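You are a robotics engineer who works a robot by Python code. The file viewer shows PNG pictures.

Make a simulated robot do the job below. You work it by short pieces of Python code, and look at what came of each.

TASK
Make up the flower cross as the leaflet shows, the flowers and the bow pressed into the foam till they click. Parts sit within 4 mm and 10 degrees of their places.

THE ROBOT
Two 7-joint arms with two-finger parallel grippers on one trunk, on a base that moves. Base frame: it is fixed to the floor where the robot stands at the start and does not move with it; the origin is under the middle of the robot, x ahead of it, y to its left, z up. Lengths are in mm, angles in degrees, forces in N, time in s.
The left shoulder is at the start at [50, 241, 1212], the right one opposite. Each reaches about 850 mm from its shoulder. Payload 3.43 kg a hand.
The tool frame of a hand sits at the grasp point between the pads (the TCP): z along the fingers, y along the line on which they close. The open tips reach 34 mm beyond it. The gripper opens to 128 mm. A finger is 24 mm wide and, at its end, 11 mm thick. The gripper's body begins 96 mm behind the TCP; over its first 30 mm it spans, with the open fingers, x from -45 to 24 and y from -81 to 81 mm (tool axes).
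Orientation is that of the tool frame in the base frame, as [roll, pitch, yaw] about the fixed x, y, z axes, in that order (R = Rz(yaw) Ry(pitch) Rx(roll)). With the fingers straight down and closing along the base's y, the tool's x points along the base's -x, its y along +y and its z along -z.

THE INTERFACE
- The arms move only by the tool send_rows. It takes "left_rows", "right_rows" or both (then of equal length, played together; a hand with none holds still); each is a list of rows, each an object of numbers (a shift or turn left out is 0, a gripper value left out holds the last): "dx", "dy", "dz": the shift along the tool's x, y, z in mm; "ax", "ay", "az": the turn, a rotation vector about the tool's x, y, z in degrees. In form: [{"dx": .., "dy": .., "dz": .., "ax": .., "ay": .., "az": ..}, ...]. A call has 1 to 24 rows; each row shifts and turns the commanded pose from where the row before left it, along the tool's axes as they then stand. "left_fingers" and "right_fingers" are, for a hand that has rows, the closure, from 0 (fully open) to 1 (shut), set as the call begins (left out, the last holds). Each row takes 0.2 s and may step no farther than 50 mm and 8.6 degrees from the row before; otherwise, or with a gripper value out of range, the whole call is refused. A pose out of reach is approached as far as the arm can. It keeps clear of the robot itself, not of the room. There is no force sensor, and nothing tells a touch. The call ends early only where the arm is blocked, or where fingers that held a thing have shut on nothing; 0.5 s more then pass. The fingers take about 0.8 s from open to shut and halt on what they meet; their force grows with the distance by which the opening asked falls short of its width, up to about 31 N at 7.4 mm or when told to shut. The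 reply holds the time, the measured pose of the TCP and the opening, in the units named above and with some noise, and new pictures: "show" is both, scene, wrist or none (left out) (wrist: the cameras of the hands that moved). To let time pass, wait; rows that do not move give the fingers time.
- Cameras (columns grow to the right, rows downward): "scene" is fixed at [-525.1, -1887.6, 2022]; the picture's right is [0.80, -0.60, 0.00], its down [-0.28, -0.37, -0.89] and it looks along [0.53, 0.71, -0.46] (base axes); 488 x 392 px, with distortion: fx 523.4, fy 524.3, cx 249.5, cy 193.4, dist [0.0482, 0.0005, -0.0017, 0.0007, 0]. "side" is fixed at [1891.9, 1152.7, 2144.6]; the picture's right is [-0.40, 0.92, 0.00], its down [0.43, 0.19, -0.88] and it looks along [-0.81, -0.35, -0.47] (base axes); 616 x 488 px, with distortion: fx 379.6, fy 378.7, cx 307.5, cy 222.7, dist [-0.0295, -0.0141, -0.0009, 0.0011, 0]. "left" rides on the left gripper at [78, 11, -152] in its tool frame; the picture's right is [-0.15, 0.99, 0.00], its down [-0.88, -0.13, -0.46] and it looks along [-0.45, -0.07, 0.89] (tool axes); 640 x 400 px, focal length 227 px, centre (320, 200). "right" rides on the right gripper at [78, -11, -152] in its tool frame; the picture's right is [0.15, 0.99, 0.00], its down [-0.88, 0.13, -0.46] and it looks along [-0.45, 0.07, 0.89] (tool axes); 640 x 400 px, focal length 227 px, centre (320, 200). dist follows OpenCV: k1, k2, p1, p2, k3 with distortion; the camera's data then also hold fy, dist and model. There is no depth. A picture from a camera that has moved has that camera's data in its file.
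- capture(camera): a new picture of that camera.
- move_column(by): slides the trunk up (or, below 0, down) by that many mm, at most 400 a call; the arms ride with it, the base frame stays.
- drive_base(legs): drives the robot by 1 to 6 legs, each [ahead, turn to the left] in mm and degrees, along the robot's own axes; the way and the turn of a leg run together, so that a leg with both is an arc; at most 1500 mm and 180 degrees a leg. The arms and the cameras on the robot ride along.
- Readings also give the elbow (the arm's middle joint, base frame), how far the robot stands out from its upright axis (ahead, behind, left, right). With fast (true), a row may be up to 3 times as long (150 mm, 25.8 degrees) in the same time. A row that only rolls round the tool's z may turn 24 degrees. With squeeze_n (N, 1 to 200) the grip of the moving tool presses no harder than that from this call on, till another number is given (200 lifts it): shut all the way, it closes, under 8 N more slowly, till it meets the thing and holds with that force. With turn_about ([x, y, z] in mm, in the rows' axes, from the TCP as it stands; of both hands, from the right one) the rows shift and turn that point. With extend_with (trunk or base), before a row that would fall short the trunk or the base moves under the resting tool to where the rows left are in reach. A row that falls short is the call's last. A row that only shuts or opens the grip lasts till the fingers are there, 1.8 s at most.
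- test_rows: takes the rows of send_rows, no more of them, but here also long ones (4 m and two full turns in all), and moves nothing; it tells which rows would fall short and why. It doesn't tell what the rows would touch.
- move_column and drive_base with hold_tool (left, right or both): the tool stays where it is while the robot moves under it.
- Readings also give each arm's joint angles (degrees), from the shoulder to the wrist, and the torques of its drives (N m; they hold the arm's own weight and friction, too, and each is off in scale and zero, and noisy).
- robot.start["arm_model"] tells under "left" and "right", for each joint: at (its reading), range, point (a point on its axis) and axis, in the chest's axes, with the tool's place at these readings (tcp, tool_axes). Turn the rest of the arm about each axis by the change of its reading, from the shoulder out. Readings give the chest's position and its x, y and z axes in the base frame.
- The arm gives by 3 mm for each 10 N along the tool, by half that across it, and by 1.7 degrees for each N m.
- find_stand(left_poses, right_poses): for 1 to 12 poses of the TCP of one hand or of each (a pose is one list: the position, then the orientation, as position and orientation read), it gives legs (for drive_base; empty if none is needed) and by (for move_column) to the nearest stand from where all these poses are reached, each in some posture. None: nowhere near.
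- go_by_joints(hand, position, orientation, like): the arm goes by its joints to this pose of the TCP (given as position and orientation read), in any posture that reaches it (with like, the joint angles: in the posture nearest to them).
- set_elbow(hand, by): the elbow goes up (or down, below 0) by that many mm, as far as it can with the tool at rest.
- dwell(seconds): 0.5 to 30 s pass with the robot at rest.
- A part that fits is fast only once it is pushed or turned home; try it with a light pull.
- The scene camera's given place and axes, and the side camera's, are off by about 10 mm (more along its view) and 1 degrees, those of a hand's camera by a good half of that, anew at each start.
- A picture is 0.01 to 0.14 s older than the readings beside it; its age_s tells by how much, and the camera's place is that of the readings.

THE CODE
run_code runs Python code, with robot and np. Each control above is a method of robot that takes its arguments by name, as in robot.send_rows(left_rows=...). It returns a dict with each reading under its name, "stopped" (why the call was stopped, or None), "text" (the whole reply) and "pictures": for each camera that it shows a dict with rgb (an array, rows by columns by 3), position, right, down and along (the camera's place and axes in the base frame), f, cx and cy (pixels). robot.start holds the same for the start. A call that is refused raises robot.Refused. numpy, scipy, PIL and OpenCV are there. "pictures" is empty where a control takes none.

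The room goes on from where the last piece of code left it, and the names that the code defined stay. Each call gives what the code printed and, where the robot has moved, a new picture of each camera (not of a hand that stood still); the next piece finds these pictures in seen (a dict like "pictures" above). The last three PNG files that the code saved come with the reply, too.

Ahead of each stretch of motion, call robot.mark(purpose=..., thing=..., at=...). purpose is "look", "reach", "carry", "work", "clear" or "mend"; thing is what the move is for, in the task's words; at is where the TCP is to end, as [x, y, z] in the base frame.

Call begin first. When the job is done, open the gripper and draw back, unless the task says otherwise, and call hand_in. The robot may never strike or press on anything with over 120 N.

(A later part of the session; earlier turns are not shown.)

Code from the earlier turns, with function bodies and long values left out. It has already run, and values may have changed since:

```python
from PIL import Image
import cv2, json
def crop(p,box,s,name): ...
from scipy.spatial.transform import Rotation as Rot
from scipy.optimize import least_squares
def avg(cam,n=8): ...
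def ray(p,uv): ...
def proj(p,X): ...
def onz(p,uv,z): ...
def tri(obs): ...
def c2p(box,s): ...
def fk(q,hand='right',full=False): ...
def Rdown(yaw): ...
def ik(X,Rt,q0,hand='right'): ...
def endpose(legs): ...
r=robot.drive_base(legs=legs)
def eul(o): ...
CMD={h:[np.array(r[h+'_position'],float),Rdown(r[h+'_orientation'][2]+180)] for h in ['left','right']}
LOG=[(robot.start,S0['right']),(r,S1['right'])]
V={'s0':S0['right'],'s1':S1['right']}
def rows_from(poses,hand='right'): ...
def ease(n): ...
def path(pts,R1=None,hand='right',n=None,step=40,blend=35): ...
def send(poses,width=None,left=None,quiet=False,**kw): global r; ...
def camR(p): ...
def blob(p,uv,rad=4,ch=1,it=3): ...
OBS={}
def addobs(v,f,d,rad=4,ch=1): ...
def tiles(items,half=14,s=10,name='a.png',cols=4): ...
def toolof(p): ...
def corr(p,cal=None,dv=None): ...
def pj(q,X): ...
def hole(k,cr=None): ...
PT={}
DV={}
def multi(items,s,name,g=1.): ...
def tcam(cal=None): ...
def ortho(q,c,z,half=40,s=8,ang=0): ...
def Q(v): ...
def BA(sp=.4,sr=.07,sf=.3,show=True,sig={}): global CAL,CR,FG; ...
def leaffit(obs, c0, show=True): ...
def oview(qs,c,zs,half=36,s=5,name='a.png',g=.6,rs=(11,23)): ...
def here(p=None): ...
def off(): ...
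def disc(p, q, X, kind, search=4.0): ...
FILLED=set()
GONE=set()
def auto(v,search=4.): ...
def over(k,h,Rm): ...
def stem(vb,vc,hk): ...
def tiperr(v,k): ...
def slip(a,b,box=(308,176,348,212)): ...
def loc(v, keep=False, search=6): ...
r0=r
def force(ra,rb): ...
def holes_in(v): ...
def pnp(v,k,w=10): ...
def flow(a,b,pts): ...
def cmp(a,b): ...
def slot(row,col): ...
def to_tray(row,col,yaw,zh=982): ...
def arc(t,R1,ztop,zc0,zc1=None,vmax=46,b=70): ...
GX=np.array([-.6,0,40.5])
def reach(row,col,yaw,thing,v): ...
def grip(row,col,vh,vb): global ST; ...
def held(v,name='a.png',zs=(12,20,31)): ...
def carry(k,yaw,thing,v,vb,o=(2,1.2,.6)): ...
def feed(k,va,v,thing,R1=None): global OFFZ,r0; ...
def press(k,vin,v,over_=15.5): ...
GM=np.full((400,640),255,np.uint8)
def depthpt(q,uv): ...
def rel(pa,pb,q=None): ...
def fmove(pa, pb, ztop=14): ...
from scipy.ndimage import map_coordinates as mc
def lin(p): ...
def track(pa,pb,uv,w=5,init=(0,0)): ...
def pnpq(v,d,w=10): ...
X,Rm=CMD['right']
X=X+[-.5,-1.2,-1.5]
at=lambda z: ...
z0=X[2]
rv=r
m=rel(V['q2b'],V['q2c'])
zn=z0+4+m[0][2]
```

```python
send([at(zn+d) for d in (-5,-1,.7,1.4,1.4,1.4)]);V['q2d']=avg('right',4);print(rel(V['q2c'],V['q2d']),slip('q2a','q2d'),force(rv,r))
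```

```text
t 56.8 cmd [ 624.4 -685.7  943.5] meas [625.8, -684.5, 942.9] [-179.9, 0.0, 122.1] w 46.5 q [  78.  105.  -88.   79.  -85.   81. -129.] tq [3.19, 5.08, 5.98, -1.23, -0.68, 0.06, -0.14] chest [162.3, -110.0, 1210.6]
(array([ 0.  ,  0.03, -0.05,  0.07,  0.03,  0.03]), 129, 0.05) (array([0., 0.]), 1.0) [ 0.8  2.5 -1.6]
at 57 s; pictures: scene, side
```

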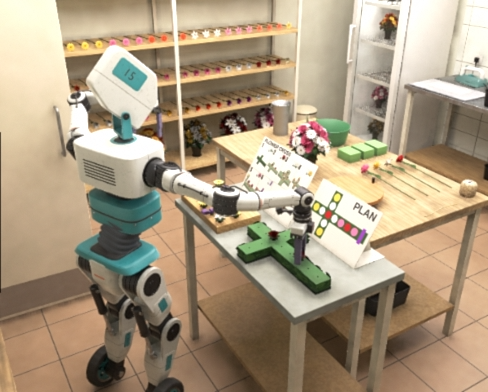

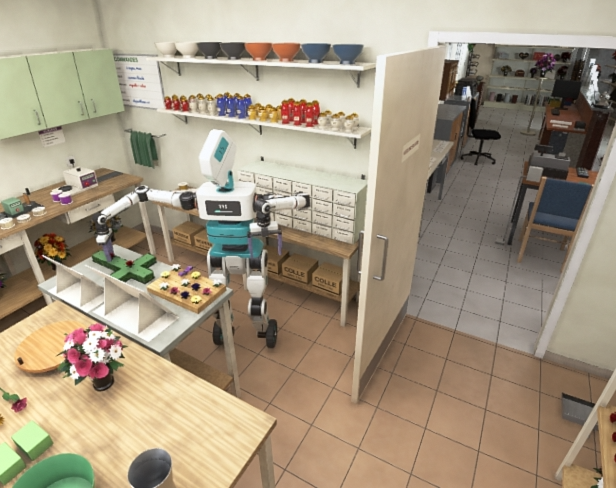

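```python
robot.mark(purpose='clear',thing='red flower',at=[627,-684,990])
send([tuple(CMD['right'])],width=62);V['q2r']=avg('right',4)
fmove(V['q2d'],V['q2r'])
for a,b,fp in [('q2d','q2r',[(331,160,909),(322,170,922),(344,174,922),(335,217,926),(315,217,926),(345,209,926)])]:
    da,db=holes_in(a),holes_in(b);ks=[k for k in da if k in db];qa=pnpq(a,{k:da[k] for k in ks});qb=pnpq(b,{k:da[k]+track(V[a],V[b],da[k],6,db[k]-da[k]) for k in ks})
    print(a,b,ks,(qb['X']+qb['Rt']@[0,0,25]-qa['X']-qa['Rt']@[0,0,25]).round(2))
    for u,v,z in fp:
        e=pj(qb,onz(qa,(u,v),z))-(u,v);s=track(V[a],V[b],(u,v),4,e);print((u,v),e.round(2),'resid',(s-e).round(2))
fmove(V['q2r'],V['p2r'])
for zt in (8,14,20):fmove(V['p1i'],V['p1r'],zt)
```

```text
t 57.6 cmd [ 624.4 -685.7  943.5] meas [624.4, -685.4, 943.8] [-179.9, 0.0, 121.9] w 62.5 q [  78.  105.  -88.   79.  -85.   81. -129.] tq [3.69, 3.47, 5.59, -0.28, -0.02, -0.09, -0.16] chest [162.0, -110.0, 1210.7]
hand moved [-0.99 -1.28  1.07 -0.06 -0.01 -0.07] flow if flower stays [ 1.86 -0.9 ] seen [ 1.91 -0.94]
flow if it followed sideways and dropped [-0.04 -0.53]
q2d q2r ['b1', 'b2', 'f1', 'f2'] [-1.04 -1.3   1.4 ]
(331, 160) [ 1.8  -0.85] resid [-0.02  0.01]
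(322, 170) [ 1.93 -0.89] resid [-1.13 -0.  ]
(344, 174) [ 1.8  -0.94] resid [ 0.01 -0.07]
(335, 217) [ 1.78 -1.15] resid [0.41 0.01]
(315, 217) [ 1.89 -1.13] resid [0.24 0.16]
(345, 209) [ 1.74 -1.12] resid [0.07 0.09]
hand moved [ 1.65  2.24  1.37 -0.05  0.04  0.07] flow if flower stays [-3.3   0.01] seen [-3.5   0.76]
flow if it followed sideways and dropped [-0.05 -0.69]
hand moved [ 0.5   0.61  3.84  0.05 -0.16 -0.06] flow if flower stays [-1.02 -2.14] seen [-1.06 -1.94]
flow if it followed sideways and dropped [-0.07 -1.97]
hand moved [ 0.5   0.61  3.84  0.05 -0.16 -0.06] flow if flower stays [-0.99 -2.09] seen [-1.04 -1.91]
flow if it followed sideways and dropped [-0.08 -1.92]
hand moved [ 0.5   0.61  3.84  0.05 -0.16 -0.06] flow if flower stays [-0.97 -2.03] seen [-0.99 -1.97]
flow if it followed sideways and dropped [-0.09 -1.87]
at 58 s; pictures: scene, right, side
```

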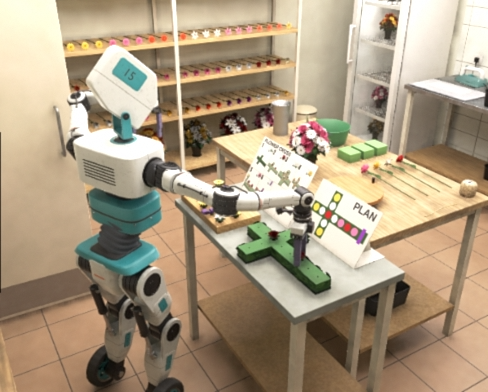

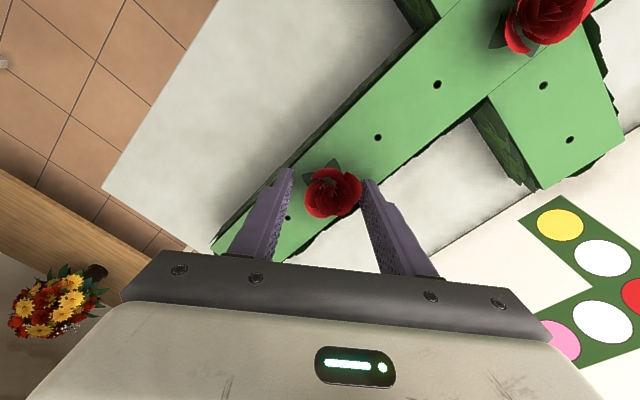

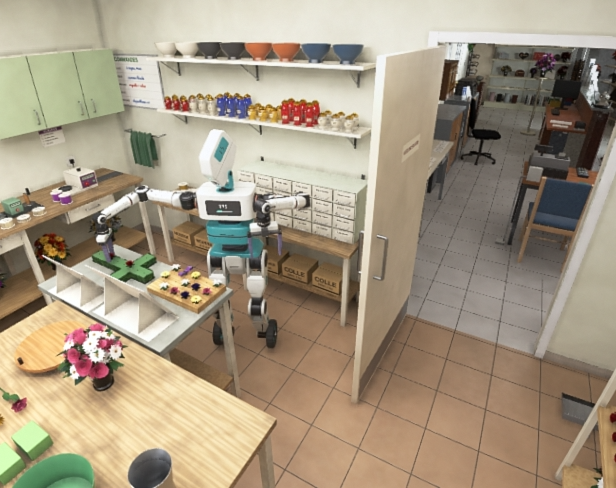

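```python
FILLED.add('b3')
robot.mark(purpose='mend',thing='red flower',at=[644,-510,943])
ST=np.array([-.3,-.4,40.5]);Rm=Rdown(-36)
t=over('c',36,Rm)-[2,.5,.6];ps=arc(t,Rm,1000,978);send(ps+[ps[-1]])
loc('m1a');e=tiperr('m1a','c')+[0,0,28];print(e)
X,Rm=CMD['right']
send([(X-[e[0]*a,e[1]*a,(e[2]-.5)*u],Rm) for a,u in [(.7,.15),(1,.45),(1,.75),(1,.95),(1,1),(1,1)]])
loc('m1b');print(tiperr('m1b','c')+[0,0,28],pnp('m1b','c'))
fmove(V['p1i'],V['m1b'])
```

```text
t 60.0 cmd [ 641.9 -511.   978.5] meas [641.6, -510.5, 979.0] [179.8, -0.2, 144.0] w 62.5 q [  78.   99.  -79.  105.  -88.   88. -118.] tq [5.07, 2.59, 5.74, 0.51, 0.0, -0.2, -0.11] chest [160.4, -108.8, 1213.0]
m1a ['t2', 't1', 'b2', 'b5', 'n2', 'n1', 'f1', 'f2', 'Ym0']
  res 0.13 dv [-0.06 -0.53  0.48 -0.    0.02 -0.05] off [0.6 0.1 1.5]
[-1.49409246 -0.15475952 36.88287667]
t 61.3 cmd [ 643.4 -510.9  942.1] meas [643.4, -511.5, 943.5] [179.8, -0.2, 144.0] w 62.5 q [  74.   98.  -82.  104.  -90.   82. -119.] tq [5.53, 4.15, 6.02, 0.77, -0.07, -0.15, -0.1] chest [160.5, -108.7, 1213.0]
m1b ['t2', 't1', 'b2', 'b5', 'n2', 'n1', 'f1']
  res 0.08 dv [ 0.65  0.07 -0.51 -0.03 -0.01 -0.03] off [ 2.4 -0.4  0.6]
[ 1.89356906 -0.3222081  -0.4120148 ] (array([ 1.89, -0.48, -0.44]), array([ 0.32, -0.02, -0.05]))
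hand moved [ 2.12 -0.26 -0.9   0.67  0.11 -0.26] flow if flower stays [-0.75 -1.83] seen [-0.89 -1.45]
flow if it followed sideways and dropped [0.15 0.36]
at 61 s; pictures: scene, right, side
```

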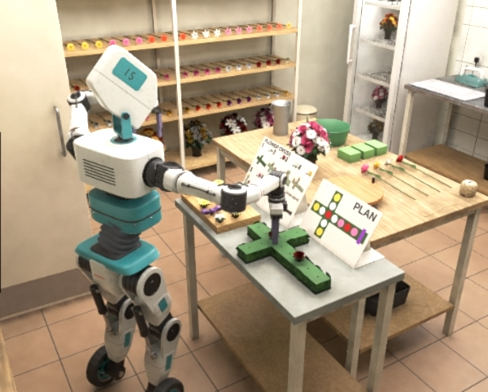

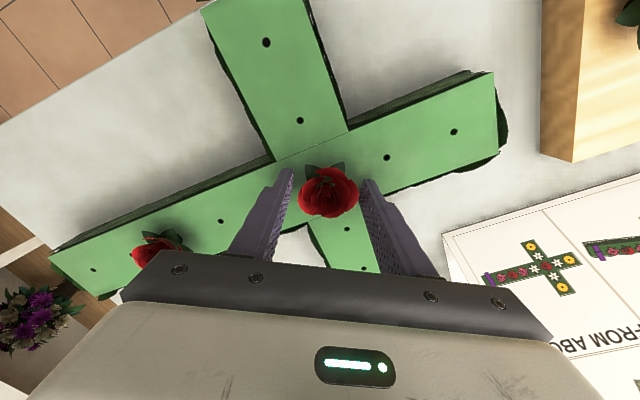

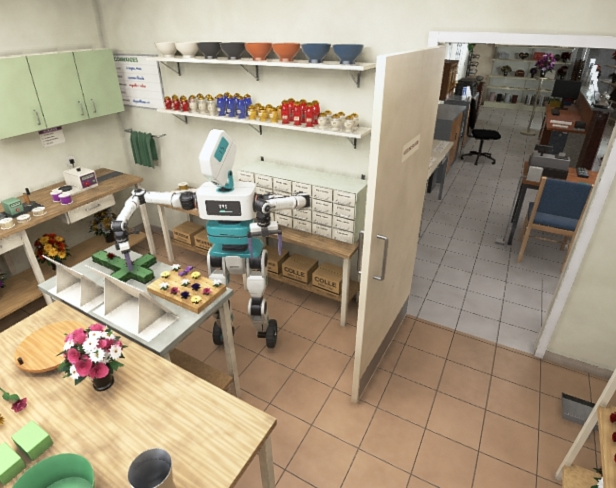

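```python
X,Rm=CMD['right'];X=X+[-1.7,0,.3];at=lambda z:(np.array([X[0],X[1],z]),Rm);z0=X[2]
send([at(z0)]*5,width=0,squeeze_n=31);loc('m1c');rv=r;print(pnp('m1c','c'))
send([at(z0+d) for d in (1,1.5,1.5,1.5)]);V['m1d']=avg('right',4);print(rel(V['m1c'],V['m1d']),slip('m1c','m1d'),force(rv,r))
```

```text
t 62.6 cmd [ 641.7 -510.9  942.4] meas [642.9, -509.3, 942.5] [-179.9, 0.1, 143.9] w 48.2 q [  74.   98.  -82.  105.  -90.   82. -118.] tq [5.22, 3.94, 5.82, 0.46, -0.1, -0.02, -0.13] chest [160.5, -108.7, 1213.0]
m1c ['t2', 't1', 'b2', 'b5', 'n2', 'n1', 'f1']
  res 0.24 dv [-0.45 -0.66  0.32  0.12 -0.02  0.01] off [ 1.9 -0.5  0.7]
(array([-0.29, -0.88,  0.11]), array([-0.07, -0.16, -0.1 ]))
t 63.5 cmd [ 641.7 -510.9  943.9] meas [642.7, -509.3, 944.3] [-179.8, 0.2, 143.9] w 48.2 q [  74.   98.  -82.  105.  -90.   82. -118.] tq [5.2, 3.09, 5.71, 0.2, 0.17, -0.07, -0.17] chest [160.5, -108.8, 1213.0]
(array([-0.06,  1.05,  1.42, -0.12, -0.07,  0.02]), 114, 0.1) (array([0., 0.]), 1.0) [ 0.1 -0.8  0.5]
at 64 s; pictures: scene, right, side
```

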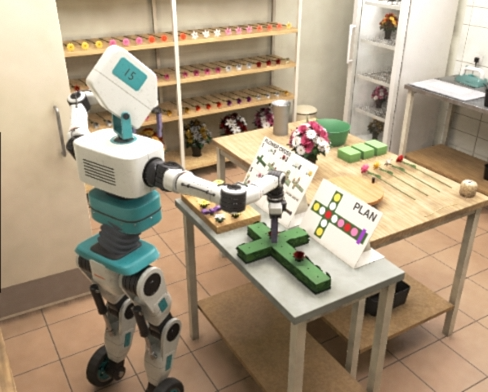

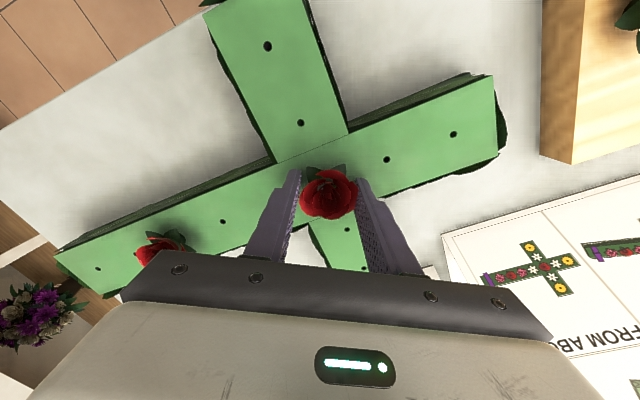

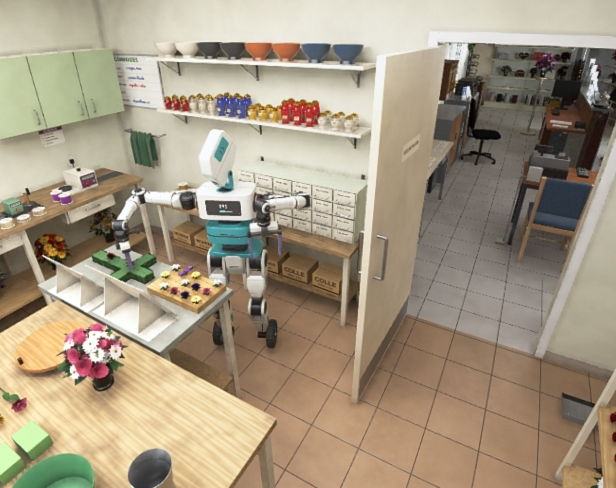

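```python
X=X+[0,-.6,0]
send([at(z0+d) for d in (7,17,27,31,28,22,14,8,4,4,4)]);V['m1e']=avg('right',4);rv=r;m=rel(V['m1c'],V['m1e']);print(m,slip('m1c','m1e'))
assert m[0][2]<5.5
robot.mark(purpose='work',thing='red flower',at=[644,-510,942])
send([at(z0+d) for d in (0,-4,-8,-10,-10)]);V['m1f']=avg('right',4);m=rel(V['m1e'],V['m1f']);print(m,rel(V['m1c'],V['m1f']),slip('m1c','m1f'),force(rv,r))
zn=z0+4+m[0][2];print('neutral',zn)
send([at(zn+d) for d in (-5,-1,.7,1.4,1.4,1.4)]);V['m1g']=avg('right',4);print(rel(V['m1f'],V['m1g']),slip('m1c','m1g'),force(rv,r))
```

```text
t 65.8 cmd [ 641.7 -511.5  946.4] meas [643.9, -509.3, 946.5] [-179.8, 0.1, 143.9] w 48.2 q [  77.   98.  -84.  105.  -90.   83. -118.] tq [5.9, 3.6, 5.92, 0.65, 0.0, -0.1, -0.13] chest [160.0, -111.2, 1211.7]
(array([ 0.43,  0.83,  4.56, -0.09, -0.1 , -0.02]), 114, 0.15) (array([0., 0.]), 1.0)
t 66.9 cmd [ 641.7 -511.5  932.4] meas [642.3, -510.1, 941.7] [179.8, 0.2, 143.9] w 48.2 q [  76.   98.  -84.  105.  -90.   82. -118.] tq [1.48, 0.85, 1.54, 0.73, -0.02, -0.73, -0.1] chest [159.8, -108.6, 1212.0]
(array([-0.04, -0.44, -5.92,  0.21, -0.08, -0.01]), 112, 0.15) (array([ 0.37,  0.29, -1.24,  0.13, -0.15, -0.01]), 114, 0.07) (array([0., 0.]), 1.0) [-2.3 -1.1 17. ]
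neutral 940.5043855250958
t 68.2 cmd [ 641.7 -511.5  941.9] meas [642.4, -510.1, 941.8] [179.8, 0.1, 143.9] w 48.2 q [  76.   99.  -84.  105.  -90.   82. -118.] tq [5.78, 2.98, 6.55, 0.07, -0.09, 0.02, -0.15] chest [159.9, -109.3, 1210.0]
(array([ 0.03, -0.01, -0.  ,  0.02,  0.06,  0.03]), 115, 0.06) (array([0., 0.]), 1.0) [ 0.   0.6 -1.6]
at 68 s; pictures: scene, side
```

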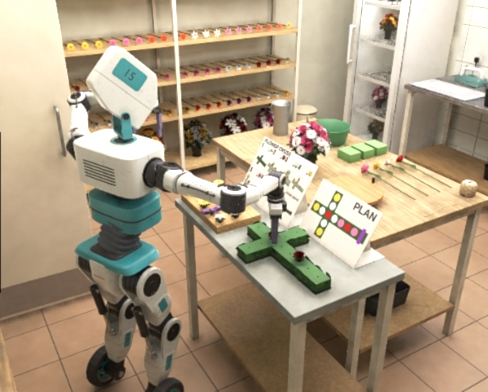

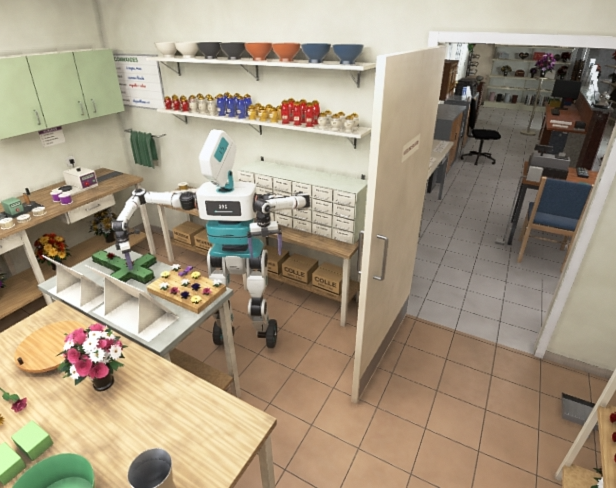

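```python
def release(vt,vr,thing,width=62):
    X=CMD['right'][0];robot.mark(purpose='clear',thing=thing,at=[float(round(X[0])),float(round(X[1])),990.])
    send([tuple(CMD['right'])],width=width,quiet=True);V[vr]=avg('right',4);print('width',r['right_gripper_width']);fmove(V[vt],V[vr])
release('m1g','m1r','red flower')
BA(sp=.7,sr=.09)
```

```text
width 62.3
hand moved [ 0.12  0.01  1.22  0.02 -0.09 -0.02] flow if flower stays [-0.1  -0.72] seen [-0.11 -0.71]
flow if it followed sideways and dropped [-0.03 -0.61]
cost 39.4 CAL [ 1.86 -4.21 -4.59  0.61  0.26  0.55 -0.02  0.12 -0.01] sd [0.72 0.35 1.39 0.04 0.06 0.08 0.28 0.27 0.27] FG [-0.31 11.51  0.11]
CR [ 643.77 -510.84  902.79   -5.71   57.93] [0.63 0.47 1.44 0.07 0.08]
Tf0 [ 740.2 -300.9  894.1]; Tn0 [ 521.4 -279.9  893.2]; Tn4 [558.7  86.6 895.7]; Yf4 [741.1  36.4 923.3]; Ym0 [ 633.5 -258.1  922.9]; Yn2 [571.4 -99.  922.8]; tab [536.4 114.5 856.8]; 
g1a [ 0.12 -0.17  0.3  -0.02  0.06 -0.02] rms 0.06
g1b [-0.47 -1.07 -0.42  0.06  0.09  0.04] rms 0.08
g1c [ 0.48  0.9  -0.88  0.04 -0.03  0.03] rms 0.1
g2b [ 0.17  0.72  0.21  0.01 -0.01  0.03] rms 0.13
g2h [ 0.11 -0.46  0.12 -0.   -0.01 -0.02] rms 0.12
p1a [-0.77 -0.13  0.62  0.1   0.   -0.01] rms 0.08
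p1b [ 0.64  0.55  0.21 -0.02 -0.01 -0.07] rms 0.04
p2a [ 0.11 -0.17 -0.49  0.    0.01 -0.02] rms 0.03
s0 [-0.98 -0.74  0.3   0.1   0.02 -0.02] rms 0.06
s1 [-0.32  0.15  0.62  0.04  0.01  0.01] rms 0.13
s2 [ 0.68 -0.   -0.24 -0.16 -0.2   0.01] rms 0.08
s3 [-0.74 -0.28 -0.15 -0.04  0.03  0.04] rms 0.1
[]
at 69 s; pictures: scene, right, side
```

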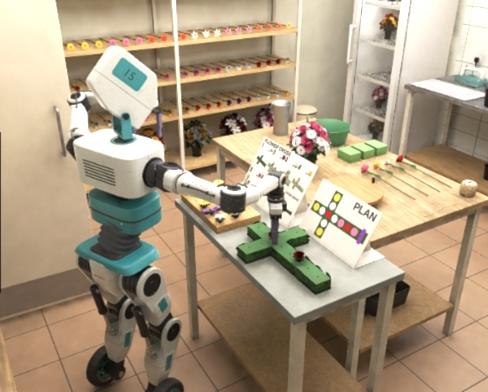

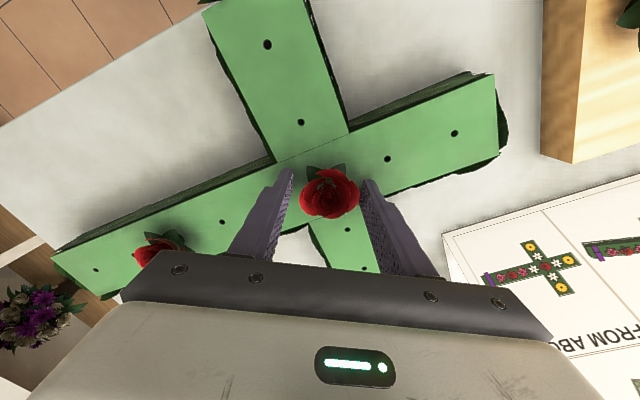

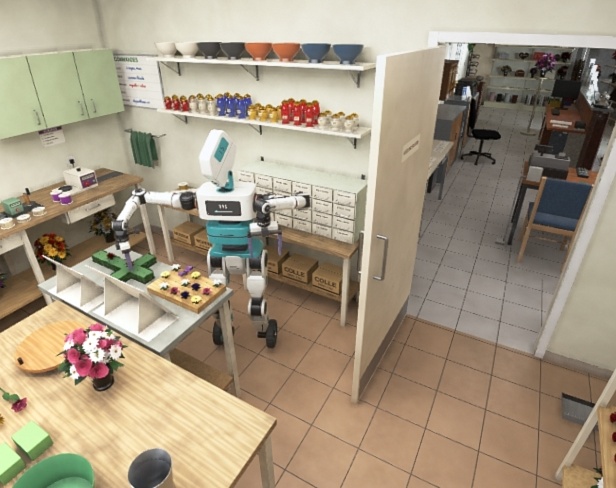

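```python
def slot(row,col):
    a=(PT['Yn2']+PT['Yf4']-2*PT['Ym0'])/6;b=PT['Yf4']-PT['Ym0']-4*a;X=PT['Ym0']+a*col+b*('nmf'.index(row)-1);X[2]=894.3;return X
print(slot('m',1),onz(Q('g1c'),OBS[('g1c','hm1')],894.3))
PT['hm1']=onz(Q('g1c'),OBS[('g1c','hm1')],894.3)
ims=[]
for v,row,col in [('g1c','n',0),('g1c','m',2),('s3','f',1),('g2h','n',4),('g1c','f',2),('g2h','m',4),('s3','n',2),('s2','m',0)]:
    im=ortho(Q(v),slot(row,col),923,36,4,-5.7).copy();cv2.circle(im,(144,144),100,(0,200,255),1);cv2.drawMarker(im,(144,144),(0,200,255),0,14,1);ims.append(im)
Image.fromarray(np.vstack([np.hstack(ims[:4]),np.hstack(ims[4:])])).save('a.png')
```

```text
[ 641.07154355 -182.49582535  894.3       ] [ 641.08393076 -182.49122175  894.3       ]
at 69 s; pictures: a.png
```

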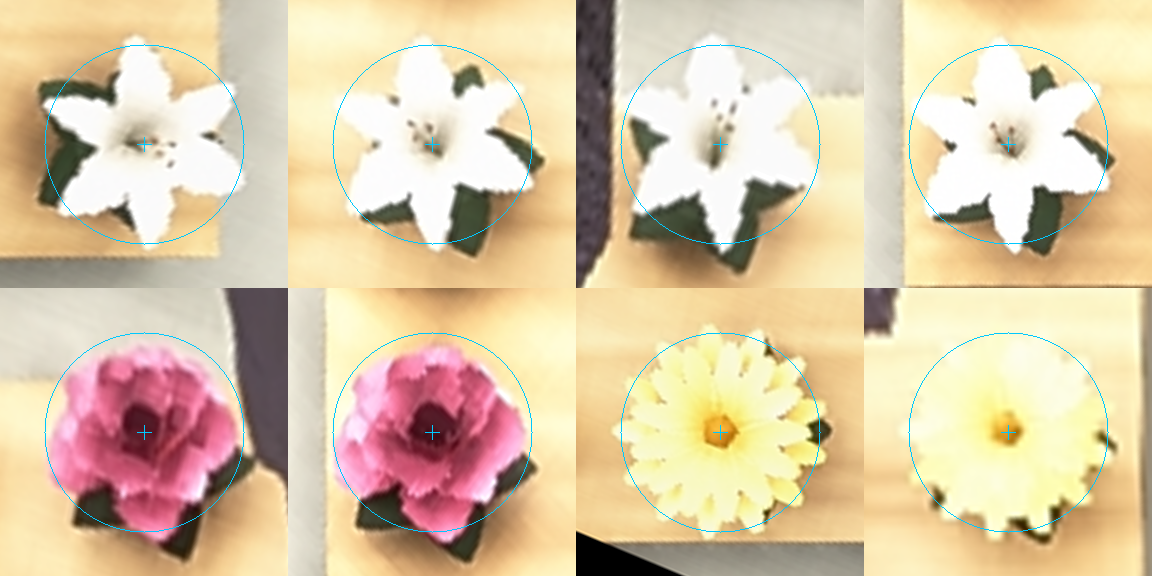

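```python
def rel(pa,pb,q=None,x0=None):
    q=corr(pa) if q is None else q;x0=np.zeros(6) if x0 is None else np.r_[x0,0,0,0]
    def g(p):
        a=cv2.cvtColor(p['rgb'],cv2.COLOR_RGB2GRAY).astype(np.float32);a=cv2.GaussianBlur(a,(0,0),.9);return np.clip(a*135/a.mean(),0,255).astype(np.uint8)
    ga,gb=g(pa),g(pb);p=cv2.goodFeaturesToTrack(ga,250,.01,9,mask=GM,blockSize=5)[:,0]
    W=[depthpt(q,a) for a in p];ok=[i for i,a in enumerate(p) if W[i] is not None and 8<a[0]<632 and 8<a[1]<392];p=p[ok];W=np.array([W[i] for i in ok]);c=q['X']+q['Rt']@[0,0,25]
    pr=lambda x,W:pj(q,Rot.from_rotvec(-np.radians(x[3:])).apply(W-c-x[:3])+c)
    n,st,_=cv2.calcOpticalFlowPyrLK(ga,gb,p[:,None],pr(x0,W).astype(np.float32)[:,None],winSize=(15,15),maxLevel=1,criteria=(3,50,.001),flags=cv2.OPTFLOW_USE_INITIAL_FLOW)
    ok=st[:,0]>0;W=W[ok];U=n[ok,0]
    s=least_squares(lambda x:np.ravel(pr(x,W)-U),x0,loss='soft_l1',f_scale=.15);s=least_squares(lambda x:np.ravel(pr(x,W)-U),s.x,loss='cauchy',f_scale=.15)
    return s.x.round(2),len(W),round(float(np.median(abs(s.fun))),2)
def fmove(pa,pb,ztop=14):
    m,_,_=rel(pa,pb);q=corr(pa);c=q['X']+q['Rt']@[0,0,25];tc=tcam()
    ga,gb=lin(pa),lin(pb);yy,xx=np.mgrid[160:226,313:345];uv=np.stack([xx.ravel(),yy.ravel()],1).astype(float)
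    v=(uv[:,:1]-tc['cx'])/tc['f']*tc['right']+(uv[:,1:]-tc['cy'])/tc['f']*tc['down']+tc['along']
    Wt=tc['position']+v*((ztop-tc['position'][2])/v[:,2:]);W=q['X']+Wt@q['Rt'].T
    u=pj(q,Rot.from_rotvec(-np.radians(m[3:])).apply(W-c-m[:3])+c)
    hp=lambda a:(a-cv2.GaussianBlur(a,(0,0),3))[130:260,280:380]
    ha,hb=hp(ga),hp(gb)
    s=least_squares(lambda d:np.concatenate([mc(hb[...,k].astype(float),[u[:,1]+d[1]-130,u[:,0]+d[0]-280],order=3)*d[2]-ha[yy-130,xx-280,k].ravel() for k in range(3)]),[.01,.01,1],loss='soft_l1',f_scale=.02)
    print('hand moved',m,'flower residual px (0.6 down = loose)',s.x[:2].round(2));return s.x[:2]
fmove(V['m1g'],V['m1r']);fmove(V['p2x'],V['p2r']);fmove(V['p1i'],V['p1r']);fmove(V['q2d'],V['q2r'])
GX=np.array([-.3,-.3,40.5]);WO=66
def fit24(ps):
    ps=ps+[ps[-1]];n=len(ps);return [p for i,p in enumerate(ps) if i not in (0,n-3,n-5,2,n-7)[:max(0,n-24)]]
def reach(row,col,yaw,thing,v):
    Rm=Rdown(yaw);g=slot(row,col)-Rm@GX;t=g-[1.8,.5,0];t[2]=974
    robot.mark(purpose='reach',thing=thing,at=[float(a) for a in g.round()])
    ps=fit24(arc(t,Rm,1008,980));tt=robot.test_rows(right_rows=rows_from(ps))['text'];assert tt.startswith('every'),tt
    send(ps,width=WO)
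    q=loc(v,keep=True);print('err',(q['X']+q['Rt']@GX-slot(row,col)).round(1))
def grip(row,col,vh,vb):
    global ST
    q=Q(vh);e=q['X']+q['Rt']@GX-slot(row,col);X,Rm=CMD['right']
    assert np.hypot(*e[:2])<5
    send([(X-[e[0]*a,e[1]*a,e[2]*u],Rm) for a,u in [(.6,.15),(.8,.45),(.8,.75),(.8,.95),(.8,1),(.8,1)]],quiet=True)
    q=loc(vb+'0');e=q['Rt'].T@(slot(row,col)-q['X']);print('before',e.round(2))
    X,Rm=CMD['right'];dy=e[1]-GX[1]
    if abs(dy)>1.3:send([(X+Rm@[0,dy*.7,0],Rm)]*5,width=0,squeeze_n=31)
    else:send([(X,Rm)],width=0,squeeze_n=31)
    GONE.add('Y'+row+str(col))
    q=loc(vb);ST=q['Rt'].T@(slot(row,col)-q['X']);print('stem in tool',ST.round(2));fmove(V[vb+'0'],V[vb])
    PT['h'+row+str(col)]=slot(row,col);GONE.add('h'+row+str(col))
    multi([(V[v],(285,150,375,235)) for v in [vb+'0',vb]],5,'a.png',1.)
PT['hn3']=slot('n',3)
reach('n',0,-8,'white flower','g3h');grip('n',0,'g3h','g3b')
```

```text
Traceback (most recent call last):
  File "code54", line 23, in <module>
    fmove(V['m1g'],V['m1r']);fmove(V['p2x'],V['p2r']);fmove(V['p1i'],V['p1r']);fmove(V['q2d'],V['q2r'])
    ~~~~~^^^^^^^^^^^^^^^^^^^
  File "code54", line 14, in fmove
    m,_,_=rel(pa,pb);q=corr(pa);c=q['X']+q['Rt']@[0,0,25];tc=tcam()
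          ~~~^^^^^^^
  File "code54", line 9, in rel
    n,st,_=cv2.calcOpticalFlowPyrLK(ga,gb,p[:,None],pr(x0,W).astype(np.float32)[:,None],winSize=(15,15),maxLevel=1,criteria=(3,50,.001),flags=cv2.OPTFLOW_USE_INITIAL_FLOW)
           ~~~~~~~~~~~~~~~~~~~~~~~~^^^^^^^^^^^^^^^^^^^^^^^^^^^^^^^^^^^^^^^^^^^^^^^^^^^^^^^^^^^^^^^^^^^^^^^^^^^^^^^^^^^^^^^^^^^^^^^^^^^^^^^^^^^^^^^^^^^^^^^^^^^^^^^^^^^^^^^^
cv2.error: OpenCV(4.12.0) :-1: error: (-5:Bad argument) in function 'calcOpticalFlowPyrLK'
> Overload resolution failed:
>  - Layout of the output array nextPts is incompatible with cv::Mat
>  - Expected Ptr<cv::UMat> for argument 'nextPts'
at 69 s; pictures: none, as the robot has not moved
```

```python
def rel(pa,pb,q=None,x0=None):
    q=corr(pa) if q is None else q;x0=np.zeros(6) if x0 is None else np.r_[x0,0,0,0]
    def g(p):
        a=cv2.cvtColor(p['rgb'],cv2.COLOR_RGB2GRAY).astype(np.float32);a=cv2.GaussianBlur(a,(0,0),.9);return np.clip(a*135/a.mean(),0,255).astype(np.uint8)
    ga,gb=g(pa),g(pb);p=cv2.goodFeaturesToTrack(ga,250,.01,9,mask=GM,blockSize=5)[:,0]
    W=[depthpt(q,a) for a in p];ok=[i for i,a in enumerate(p) if W[i] is not None and 8<a[0]<632 and 8<a[1]<392];p=p[ok];W=np.array([W[i] for i in ok]);c=q['X']+q['Rt']@[0,0,25]
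    pr=lambda x,W:pj(q,Rot.from_rotvec(-np.radians(x[3:])).apply(W-c-x[:3])+c)
    C=lambda a:np.ascontiguousarray(a,np.float32).reshape(-1,1,2)
    n,st,_=cv2.calcOpticalFlowPyrLK(ga,gb,C(p),C(pr(x0,W)),winSize=(15,15),maxLevel=1,criteria=(3,50,.001),flags=cv2.OPTFLOW_USE_INITIAL_FLOW)
    ok=st[:,0]>0;W=W[ok];U=n[ok,0]
    s=least_squares(lambda x:np.ravel(pr(x,W)-U),x0,loss='soft_l1',f_scale=.15);s=least_squares(lambda x:np.ravel(pr(x,W)-U),s.x,loss='cauchy',f_scale=.15)
    return s.x.round(2),len(W),round(float(np.median(abs(s.fun))),2)
fmove(V['m1g'],V['m1r']);fmove(V['p2x'],V['p2r']);fmove(V['p1i'],V['p1r']);fmove(V['q2d'],V['q2r'])
print(rel(V['p1c'],V['p1d'],x0=[0,0,-19]),rel(V['p2b'],V['p2p'],x0=[0,0,-19]))
GX=np.array([-.3,-.3,40.5]);WO=66
def fit24(ps):
    ps=ps+[ps[-1]];n=len(ps);return [p for i,p in enumerate(ps) if i not in (0,n-3,n-5,2,n-7)[:max(0,n-24)]]
def reach(row,col,yaw,thing,v):
    Rm=Rdown(yaw);g=slot(row,col)-Rm@GX;t=g-[1.8,.5,0];t[2]=974
    robot.mark(purpose='reach',thing=thing,at=[float(a) for a in g.round()])
    ps=fit24(arc(t,Rm,1008,980));tt=robot.test_rows(right_rows=rows_from(ps))['text'];assert tt.startswith('every'),tt
    send(ps,width=WO)
    q=loc(v,keep=True);print('err',(q['X']+q['Rt']@GX-slot(row,col)).round(1))
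def grip(row,col,vh,vb):
    global ST
    q=Q(vh);e=q['X']+q['Rt']@GX-slot(row,col);X,Rm=CMD['right']
    assert np.hypot(*e[:2])<5
    send([(X-[e[0]*a,e[1]*a,e[2]*u],Rm) for a,u in [(.6,.15),(.8,.45),(.8,.75),(.8,.95),(.8,1),(.8,1)]],quiet=True)
    q=loc(vb+'0');e=q['Rt'].T@(slot(row,col)-q['X']);print('before',e.round(2))
    X,Rm=CMD['right'];dy=e[1]-GX[1]
    if abs(dy)>1.3:send([(X+Rm@[0,dy*.7,0],Rm)]*5,width=0,squeeze_n=31)
    else:send([(X,Rm)],width=0,squeeze_n=31)
    GONE.add('Y'+row+str(col))
    q=loc(vb);ST=q['Rt'].T@(slot(row,col)-q['X']);print('stem in tool',ST.round(2));fmove(V[vb+'0'],V[vb])
    PT['h'+row+str(col)]=slot(row,col)
    multi([(V[v],(285,150,375,235)) for v in [vb+'0',vb]],5,'a.png',1.)
PT['hn3']=slot('n',3)
```

```text
hand moved [ 0.12  0.01  1.22  0.02 -0.09 -0.02] flower residual px (0.6 down = loose) [-0.02 -0.09]
hand moved [0.42 1.27 2.47 0.06 0.41 0.09] flower residual px (0.6 down = loose) [-0.08  0.59]
hand moved [ 0.48  0.61  3.82  0.05 -0.17 -0.06] flower residual px (0.6 down = loose) [-0.14  0.37]
hand moved [-0.99 -1.28  1.07 -0.05 -0.01 -0.07] flower residual px (0.6 down = loose) [ 0.06 -0.08]
(array([  0.82,  -0.65, -19.9 ,  -0.07,   0.64,   0.08]), 113, 0.46) (array([  0.83,  -1.12, -20.19,   0.29,  -0.34,  -0.08]), 126, 0.39)
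at 69 s; pictures: none, as the robot has not moved
```

```python
reach('n',0,-8,'white flower','g3h');grip('n',0,'g3h','g3b')
```

```text
t 71.8 cmd [ 554.2 -250.3  974. ] meas [554.4, -250.0, 975.2] [-179.9, -0.1, 172.2] w 66.2 q [ 80.  69. -79. 134. -92.  94. -88.] tq [8.34, 0.96, 4.47, 0.33, -0.12, -0.2, -0.2] chest [160.2, -109.9, 1212.4]
g3h ['t2', 't1', 'b1', 'b2', 'n2', 'n1', 'f1', 'Ym0', 'Yn2', 'Yf4', 'hn3']
  res 0.62 dv [ 0.42 -0.43  0.42  0.14 -0.01 -0.31] off [ 1.4 -0.6  2.1]
err [-0.4 -1.1 41.3]
g3b0 ['b1', 'n2', 'n1', 'f1', 'Yn2', 'Yf4', 'hn3']
  res 0.8 dv [-0.31  0.01  0.5   0.1   0.06 -0.05] off [ 1.2 -0.1  1.6]
before [-0.65 -0.45 40.03]
t 74.5 cmd [ 554.5 -249.5  932.7] meas [555.8, -247.8, 934.2] [-180.0, -0.1, 172.2] w 48.6 q [ 75.  68. -83. 133. -99.  89. -89.] tq [8.87, 2.04, 4.83, 1.43, -0.04, -0.1, -0.13] chest [160.2, -109.9, 1212.4]
g3b ['b1', 'n2', 'n1', 'f1', 'Yn2', 'hn3']
  res 0.76 dv [-0.38 -0.42  0.53  0.15  0.01 -0.02] off [ 1.2 -0.5  1.6]
stem in tool [-0.63 -0.11 40.  ]
hand moved [ 0.01 -0.12 -0.11  0.   -0.01  0.  ] flower residual px (0.6 down = loose) [0.17 0.02]
at 75 s; pictures: scene, right, side, a.png
```

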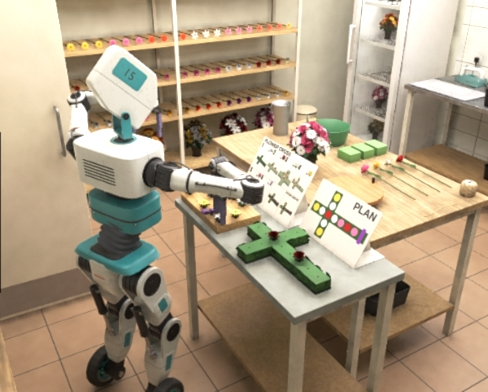

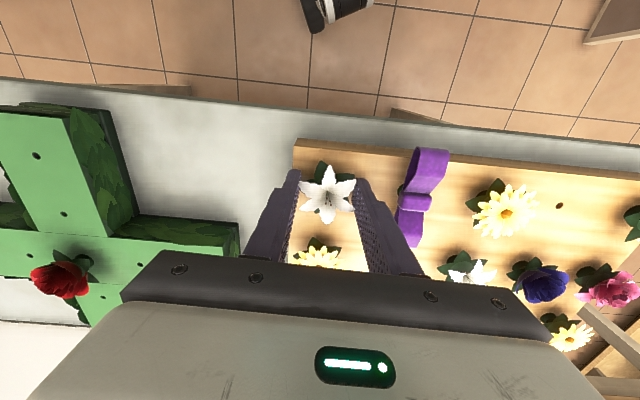

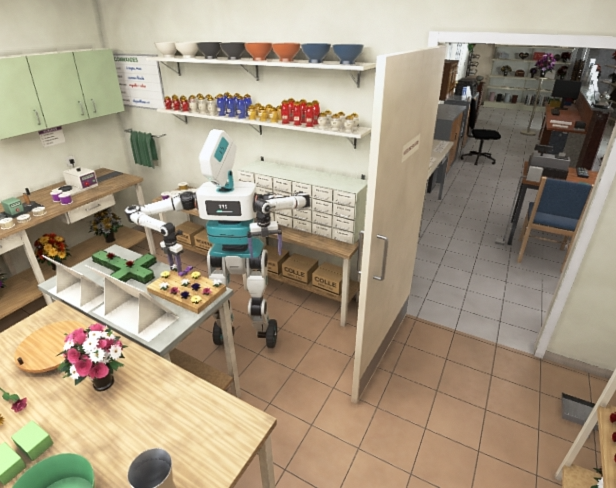

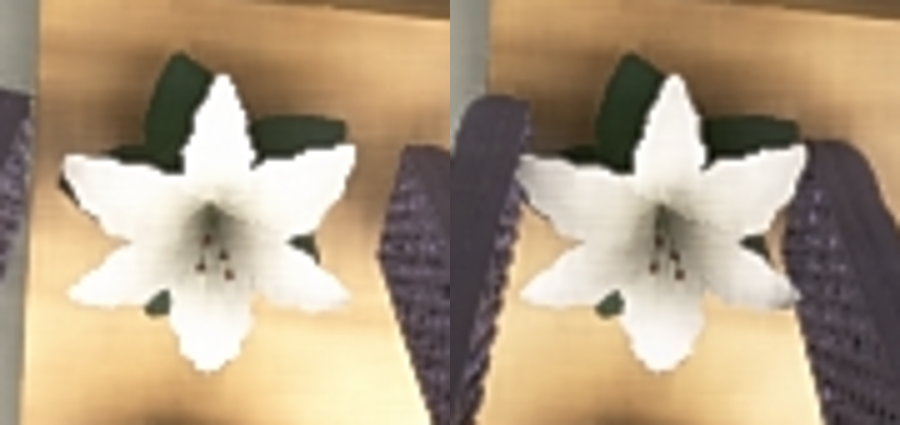

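```python
def carry(k,yaw,thing,v,vb,o=(1.6,.5,1.)):
    Rm=Rdown(yaw);t=over(k,36,Rm)-o
    robot.mark(purpose='carry',thing=thing,at=[float(a) for a in over(k,0,Rm).round()])
    ps=fit24(arc(t,Rm,1028,978,988,vmax=49))
    tt=robot.test_rows(right_rows=rows_from(ps))['text'];assert tt.startswith('every'),tt
    send(ps);loc(v,keep=True);s=slip(vb,v);print('tip err',tiperr(v,k).round(2),'slip',s);return np.abs(s[0]).max()<.9
def feed(k,va,v,thing):
    global r0,OFFZ
    e=tiperr(va,k);X,Rm=CMD['right']
    assert np.hypot(*e[:2])<5 and 3<e[2]<14
    if np.hypot(*e[:2])>1.6:
        send([(X-[e[0]*.8,e[1]*.8,(e[2]-4)*u],Rm) for u in (.6,1,1)],quiet=True);loc(va+'2');va=va+'2';e=tiperr(va,k);X,Rm=CMD['right'];print('tip err',e.round(2))
    OFFZ=Q(va)['X'][2]-X[2];ra=r
    robot.mark(purpose='work',thing=thing,at=[float(a) for a in over(k,0,Rm).round()])
    x=X-[e[0]*.7,e[1]*.7,0]
    send([(x-[0,0,d],Rm) for d in [e[2]*.35,e[2]*.8,e[2]+2,e[2]+6,e[2]+9,e[2]+9]],quiet=True)
    q=loc(v);give=q['X'][2]-CMD['right'][0][2]-OFFZ;s=slip(va,v);r0=r
    print('fed',tiperr(v,k).round(2),'give',round(give,2),'slip',s,'F',force(ra,r))
    return give<1.8 and np.abs(s[0]).max()<1.1
def press(k,vin,v,over_=9.5):
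    global zn
    e=tiperr(vin,k);X,Rm=CMD['right'];z0=X[2]-(e[2]+28);at=lambda z:(np.array([X[0]-.5*e[0],X[1]-.5*e[1],z]),Rm)
    send([at(z0+d) for d in (14,8,3,-2,-6.5,-over_,-over_)],quiet=True)
    q=loc(v+'p');F=force(r0,r);s=slip(vin,v+'p');print('pressed',(tiperr(v+'p',k)+[0,0,28]).round(2),'F',F,'slip',s)
    d1=q['X'][2]-Q(vin)['X'][2];d2=rel(V[vin],V[v+'p'],q=Q(vin),x0=[0,0,d1])[0][2]
    zn=X[2]+d1;print('travel',round(d1,2),d2,'neutral',round(zn,2),'by force',round(z0-over_+F[2]/1.97,2))
    if F[2]<13 or abs(tiperr(v+'p',k)[2]+28)>1.6 or np.abs(s[0]).max()>.7 or abs(d1-d2)>1.8:return False
    return pull(v)
def pull(v,amt=1.4):
    X,Rm=CMD['right'];at=lambda z:(np.array([X[0],X[1],z]),Rm)
    send([at(zn+d) for d in (-5,-1,amt*.5,amt,amt,amt)],quiet=True)
    V[v+'t']=avg('right',4);F=force(r0,r);m=rel(V[v+'p'],V[v+'t']);print('pulled: moved',m,'F',F,'w',r['right_gripper_width'])
    return m[0][2]<.25
ok=carry('n1',-8,'white flower','p3a','g3b') and feed('n1','p3a','p3b','white flower') and press('n1','p3b','p3');print('HOLDS',ok)
```

```text
t 77.3 cmd [ 583.9 -505.4  977.8] meas [586.0, -503.7, 977.9] [-180.0, 0.0, 172.2] w 48.6 q [  81.  109.  -83.  118.  -88.   88. -144.] tq [3.34, 2.67, 5.56, 0.63, -0.06, -0.16, -0.13] chest [160.3, -110.0, 1212.6]
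p3a ['t2', 'b2', 'b4', 'b5', 'n2', 'f1', 'Ym0', 'hm1', 'hn0']
  res 0.69 dv [-0.47 -0.41  0.92  0.17  0.08 -0.02] off [ 1.4 -0.3  1.9]
tip err [-0.24 -0.79  8.94] slip (array([0., 0.]), 0.97)
p3b ['t2', 'b2', 'b4', 'b5', 'n2', 'Ym0', 'hm1', 'hn0']
  res 0.88 dv [ 0.31 -0.53  0.81  0.04  0.06  0.03] off [ 1.9 -0.5  3.2]
fed [ 0.26 -0.4  -7.7 ] give 1.3 slip (array([0., 0.]), 1.0) F [-0.   0.1  0.6]
p3p ['t2', 'b2', 'b4', 'b5', 'n2', 'Ym0', 'hm1', 'hn0']
  res 0.97 dv [-0.43 -0.14  0.7   0.13  0.11  0.03] off [ 1.4 -0.3 13.2]
pressed [ 0.05 -0.26  0.48] F [-1.3 -3.2 24.1] slip (array([0., 0.]), 1.0)
travel -19.82 -19.94 neutral 940.03 by force 942.28
pulled: moved (array([ 0.05, -0.02, -0.  ,  0.07,  0.08, -0.01]), 105, 0.05) F [ 2.3 -1.6 -0.4] w 48.6
HOLDS True
at 81 s; pictures: scene, right, side
```

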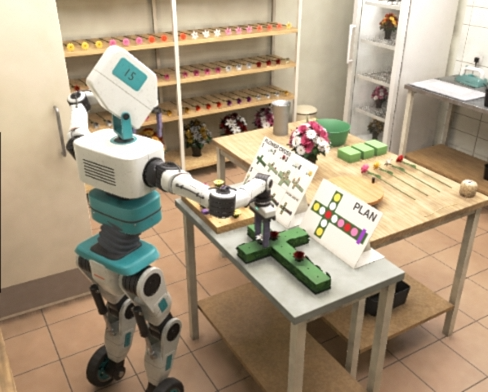

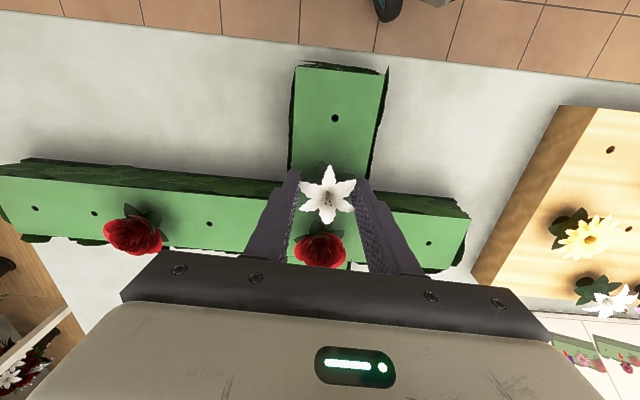

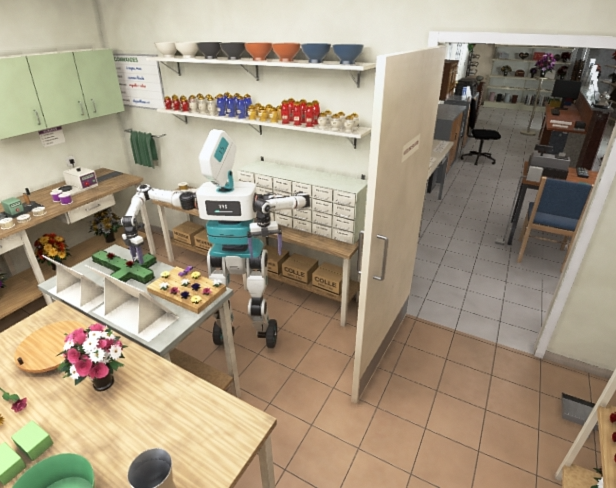

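```python
def more(v,d):
    X,Rm=CMD['right'];send([(X+[0,0,d],Rm)]*3,quiet=True)
    V[v+'t']=avg('right',4);F=force(r0,r);m=rel(V[v+'p'],V[v+'t']);print('pulled more: moved',m,'F',F);return m[0][2]<.25
for rr,p in LOG[-4:]:print(rr['time'],rr['chest position'],rr['right_position'])
if more('p3',.9):release('p3t','p3r','white flower',WO);FILLED.add('n1')
```

```text
77.3 [160.3, -110.0, 1212.6] [586.0, -503.7, 977.9]
78.6 [160.2, -109.9, 1212.6] [584.8, -504.3, 962.6]
80.1 [158.9, -108.8, 1212.2] [585.0, -503.8, 943.0]
81.4 [160.4, -109.2, 1211.0] [585.1, -503.9, 943.0]
pulled more: moved (array([ 0.06, -0.01, -0.01,  0.05,  0.13, -0.03]), 105, 0.06) F [ 2.2 -2.6 -3.5]
width 66.3
hand moved [-0.56  1.94  1.14  0.03 -0.01  0.05] flower residual px (0.6 down = loose) [-0.15 -0.03]
at 83 s; pictures: scene, right, side
```

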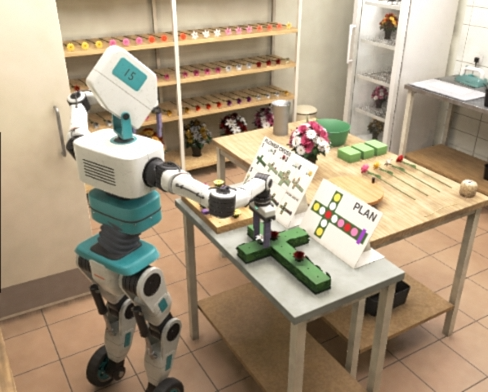

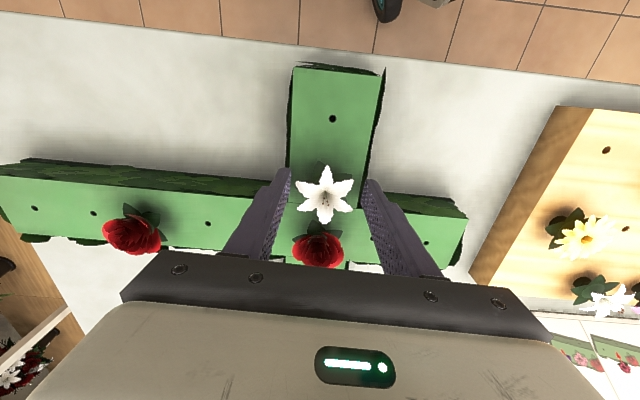

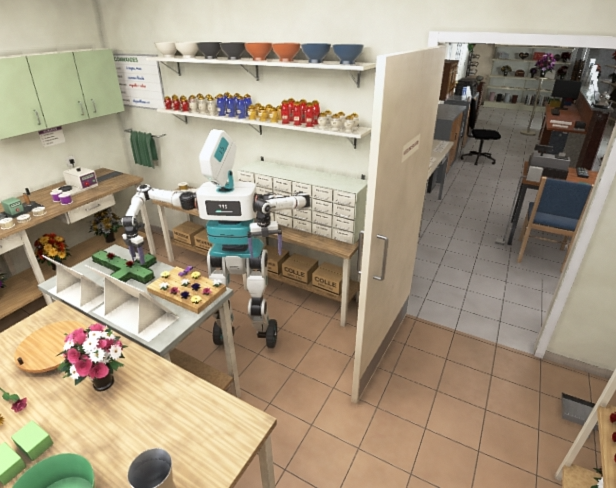

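```python
def press(k,vin,v,over_=9):
    global zn
    e=tiperr(vin,k);X,Rm=CMD['right'];oz=(OFFZ+Q(vin)['X'][2]-X[2])/2;z0=Q(vin)['X'][2]-(e[2]+28)-oz;at=lambda z:(np.array([X[0]-.5*e[0],X[1]-.5*e[1],z]),Rm)
    send([at(z0+d) for d in (14,8,3,-2,-6.5,-over_,-over_)],quiet=True)
    q=loc(v+'p');F=force(r0,r);s=slip(vin,v+'p');print('pressed',(tiperr(v+'p',k)+[0,0,28]).round(2),'F',F,'slip',s)
    d1=q['X'][2]-Q(vin)['X'][2];d2=rel(V[vin],V[v+'p'],q=Q(vin),x0=[0,0,d1])[0][2]
    zn=q['X'][2]-oz;print('travel',round(d1,2),d2,'neutral',round(zn,2),'by force',round(z0-over_+F[2]/2.05,2))
    if F[2]<13 or abs(tiperr(v+'p',k)[2]+28)>1.6 or np.abs(s[0]).max()>.7 or abs(d1-d2)>1.8:return False
    ok=pull(v)
    if ok and force(r0,r)[2]>-.8:ok=more(v,.8)
    return ok
def put(k,yaw,thing,n):
    ok=carry(k,yaw,thing,f'p{n}a',f'g{n}b') and feed(k,f'p{n}a',f'p{n}b',thing) and press(k,f'p{n}b',f'p{n}');print('HOLDS',ok)
    if ok:release(f'p{n}t',f'p{n}r',thing,WO);FILLED.add(k)
BA(sp=.7,sr=.09)
for k in list(PT):
    if k[0]=='h':
        print(k,PT[k].round(1),slot(k[1],int(k[2])).round(1))
        if sum(kk==k for v,kk in OBS)<3:PT[k]=slot(k[1],int(k[2]))
reach('f',1,-8,'white flower','g4h');grip('f',1,'g4h','g4b')
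```

```text
cost 49.3 CAL [ 2.11 -4.32 -4.61  0.58  0.25  0.55 -0.03  0.13 -0.  ] sd [0.67 0.33 1.39 0.04 0.06 0.07 0.28 0.24 0.25] FG [-0.14 11.52  0.12]
CR [ 643.71 -510.73  902.86   -5.69   57.95] [0.6  0.41 1.42 0.07 0.08]
Tf0 [ 740.1 -300.7  894.2]; Tn0 [ 521.2 -279.8  893.3]; Tn4 [558.3  86.6 896. ]; Yf4 [740.7  36.6 923.6]; Ym0 [ 633.3 -257.9  923.1]; Yn2 [571.1 -98.7 922.5]; hm1 [ 641.2 -182.4  893.8]; tab [536.1 114.5 857.1]; 
g1a [ 0.11 -0.09  0.39 -0.03  0.07 -0.  ] rms 0.06
g1b [-0.48 -0.99 -0.33  0.05  0.1   0.05] rms 0.08
g1c [ 0.48  1.   -0.75  0.03 -0.01  0.04] rms 0.1
g2b [ 0.16  0.73  0.2   0.01 -0.01  0.03] rms 0.13
g2h [ 0.08 -0.46  0.09 -0.   -0.01 -0.02] rms 0.11
g3h [ 0.3  -0.81 -0.61  0.08 -0.03 -0.28] rms 0.07
p1a [-0.7  -0.12  0.72  0.09  0.02  0.02] rms 0.08
p1b [ 0.71  0.56  0.3  -0.03 -0.01 -0.05] rms 0.04
p2a [ 0.22 -0.24 -0.43 -0.01  0.02 -0.01] rms 0.03
p3a [-0.5   0.16 -0.13  0.09 -0.01 -0.02] rms 0.05
s0 [-0.97 -0.72  0.3   0.08  0.02 -0.01] rms 0.06
s1 [-0.3   0.34  0.74  0.01  0.01  0.03] rms 0.13
s2 [ 0.7   0.14 -0.14 -0.19 -0.19  0.03] rms 0.09
s3 [-0.77 -0.17 -0.04 -0.05  0.05  0.06] rms 0.1
[]
hm1 [ 641.2 -182.4  893.8] [ 640.9 -182.3  894.3]
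hn3 [578.9 -23.4 894.3] [578.7 -23.1 894.3]
hn0 [ 556.2 -250.2  894.3] [ 556.1 -249.9  894.3]
t 86.3 cmd [ 716.  -190.4  974. ] meas [715.9, -188.7, 975.4] [-179.9, 0.1, 171.9] w 66.3 q [  83.   47.  -81.   93.  -95.   94. -108.] tq [13.76, 1.38, 6.1, 1.25, -0.06, -0.15, -0.08] chest [160.8, -109.9, 1213.6]
g4h ['t2', 't1', 'f1', 'f2', 'Ym0', 'Yf4', 'hm1']
  res 0.65 dv [-0.17 -0.81 -0.06 -0.    0.   -0.02] off [ 1.1 -0.3  1.6]
err [-0.6 -0.9 40.8]
g4b0 ['t2', 'Ym0', 'Yf4', 'hm1']
  res 0.63 dv [-0.19 -0.09  1.4   0.08 -0.02 -0.  ] off [0.7 0.7 2.3]
before [-0.95 -1.07 41.19]
t 88.8 cmd [ 716.6 -189.7  933.2] meas [718.5, -187.3, 934.2] [-179.9, 0.1, 171.9] w 48.5 q [  79.   47.  -82.   92.  -98.   90. -108.] tq [14.24, 1.19, 5.92, 1.18, -0.04, -0.14, -0.13] chest [160.7, -109.9, 1213.6]
g4b ['t2', 'Ym0', 'Yf4', 'hm1']
  res 0.58 dv [-0.67 -0.83  0.6   0.06 -0.01 -0.07] off [1.4 0.9 2.1]
stem in tool [-0.25 -1.37 40.98]
hand moved [ 0.72  0.29 -0.16 -0.03 -0.   -0.04] flower residual px (0.6 down = loose) [1.44 0.79]
at 89 s; pictures: scene, right, side, a.png
```

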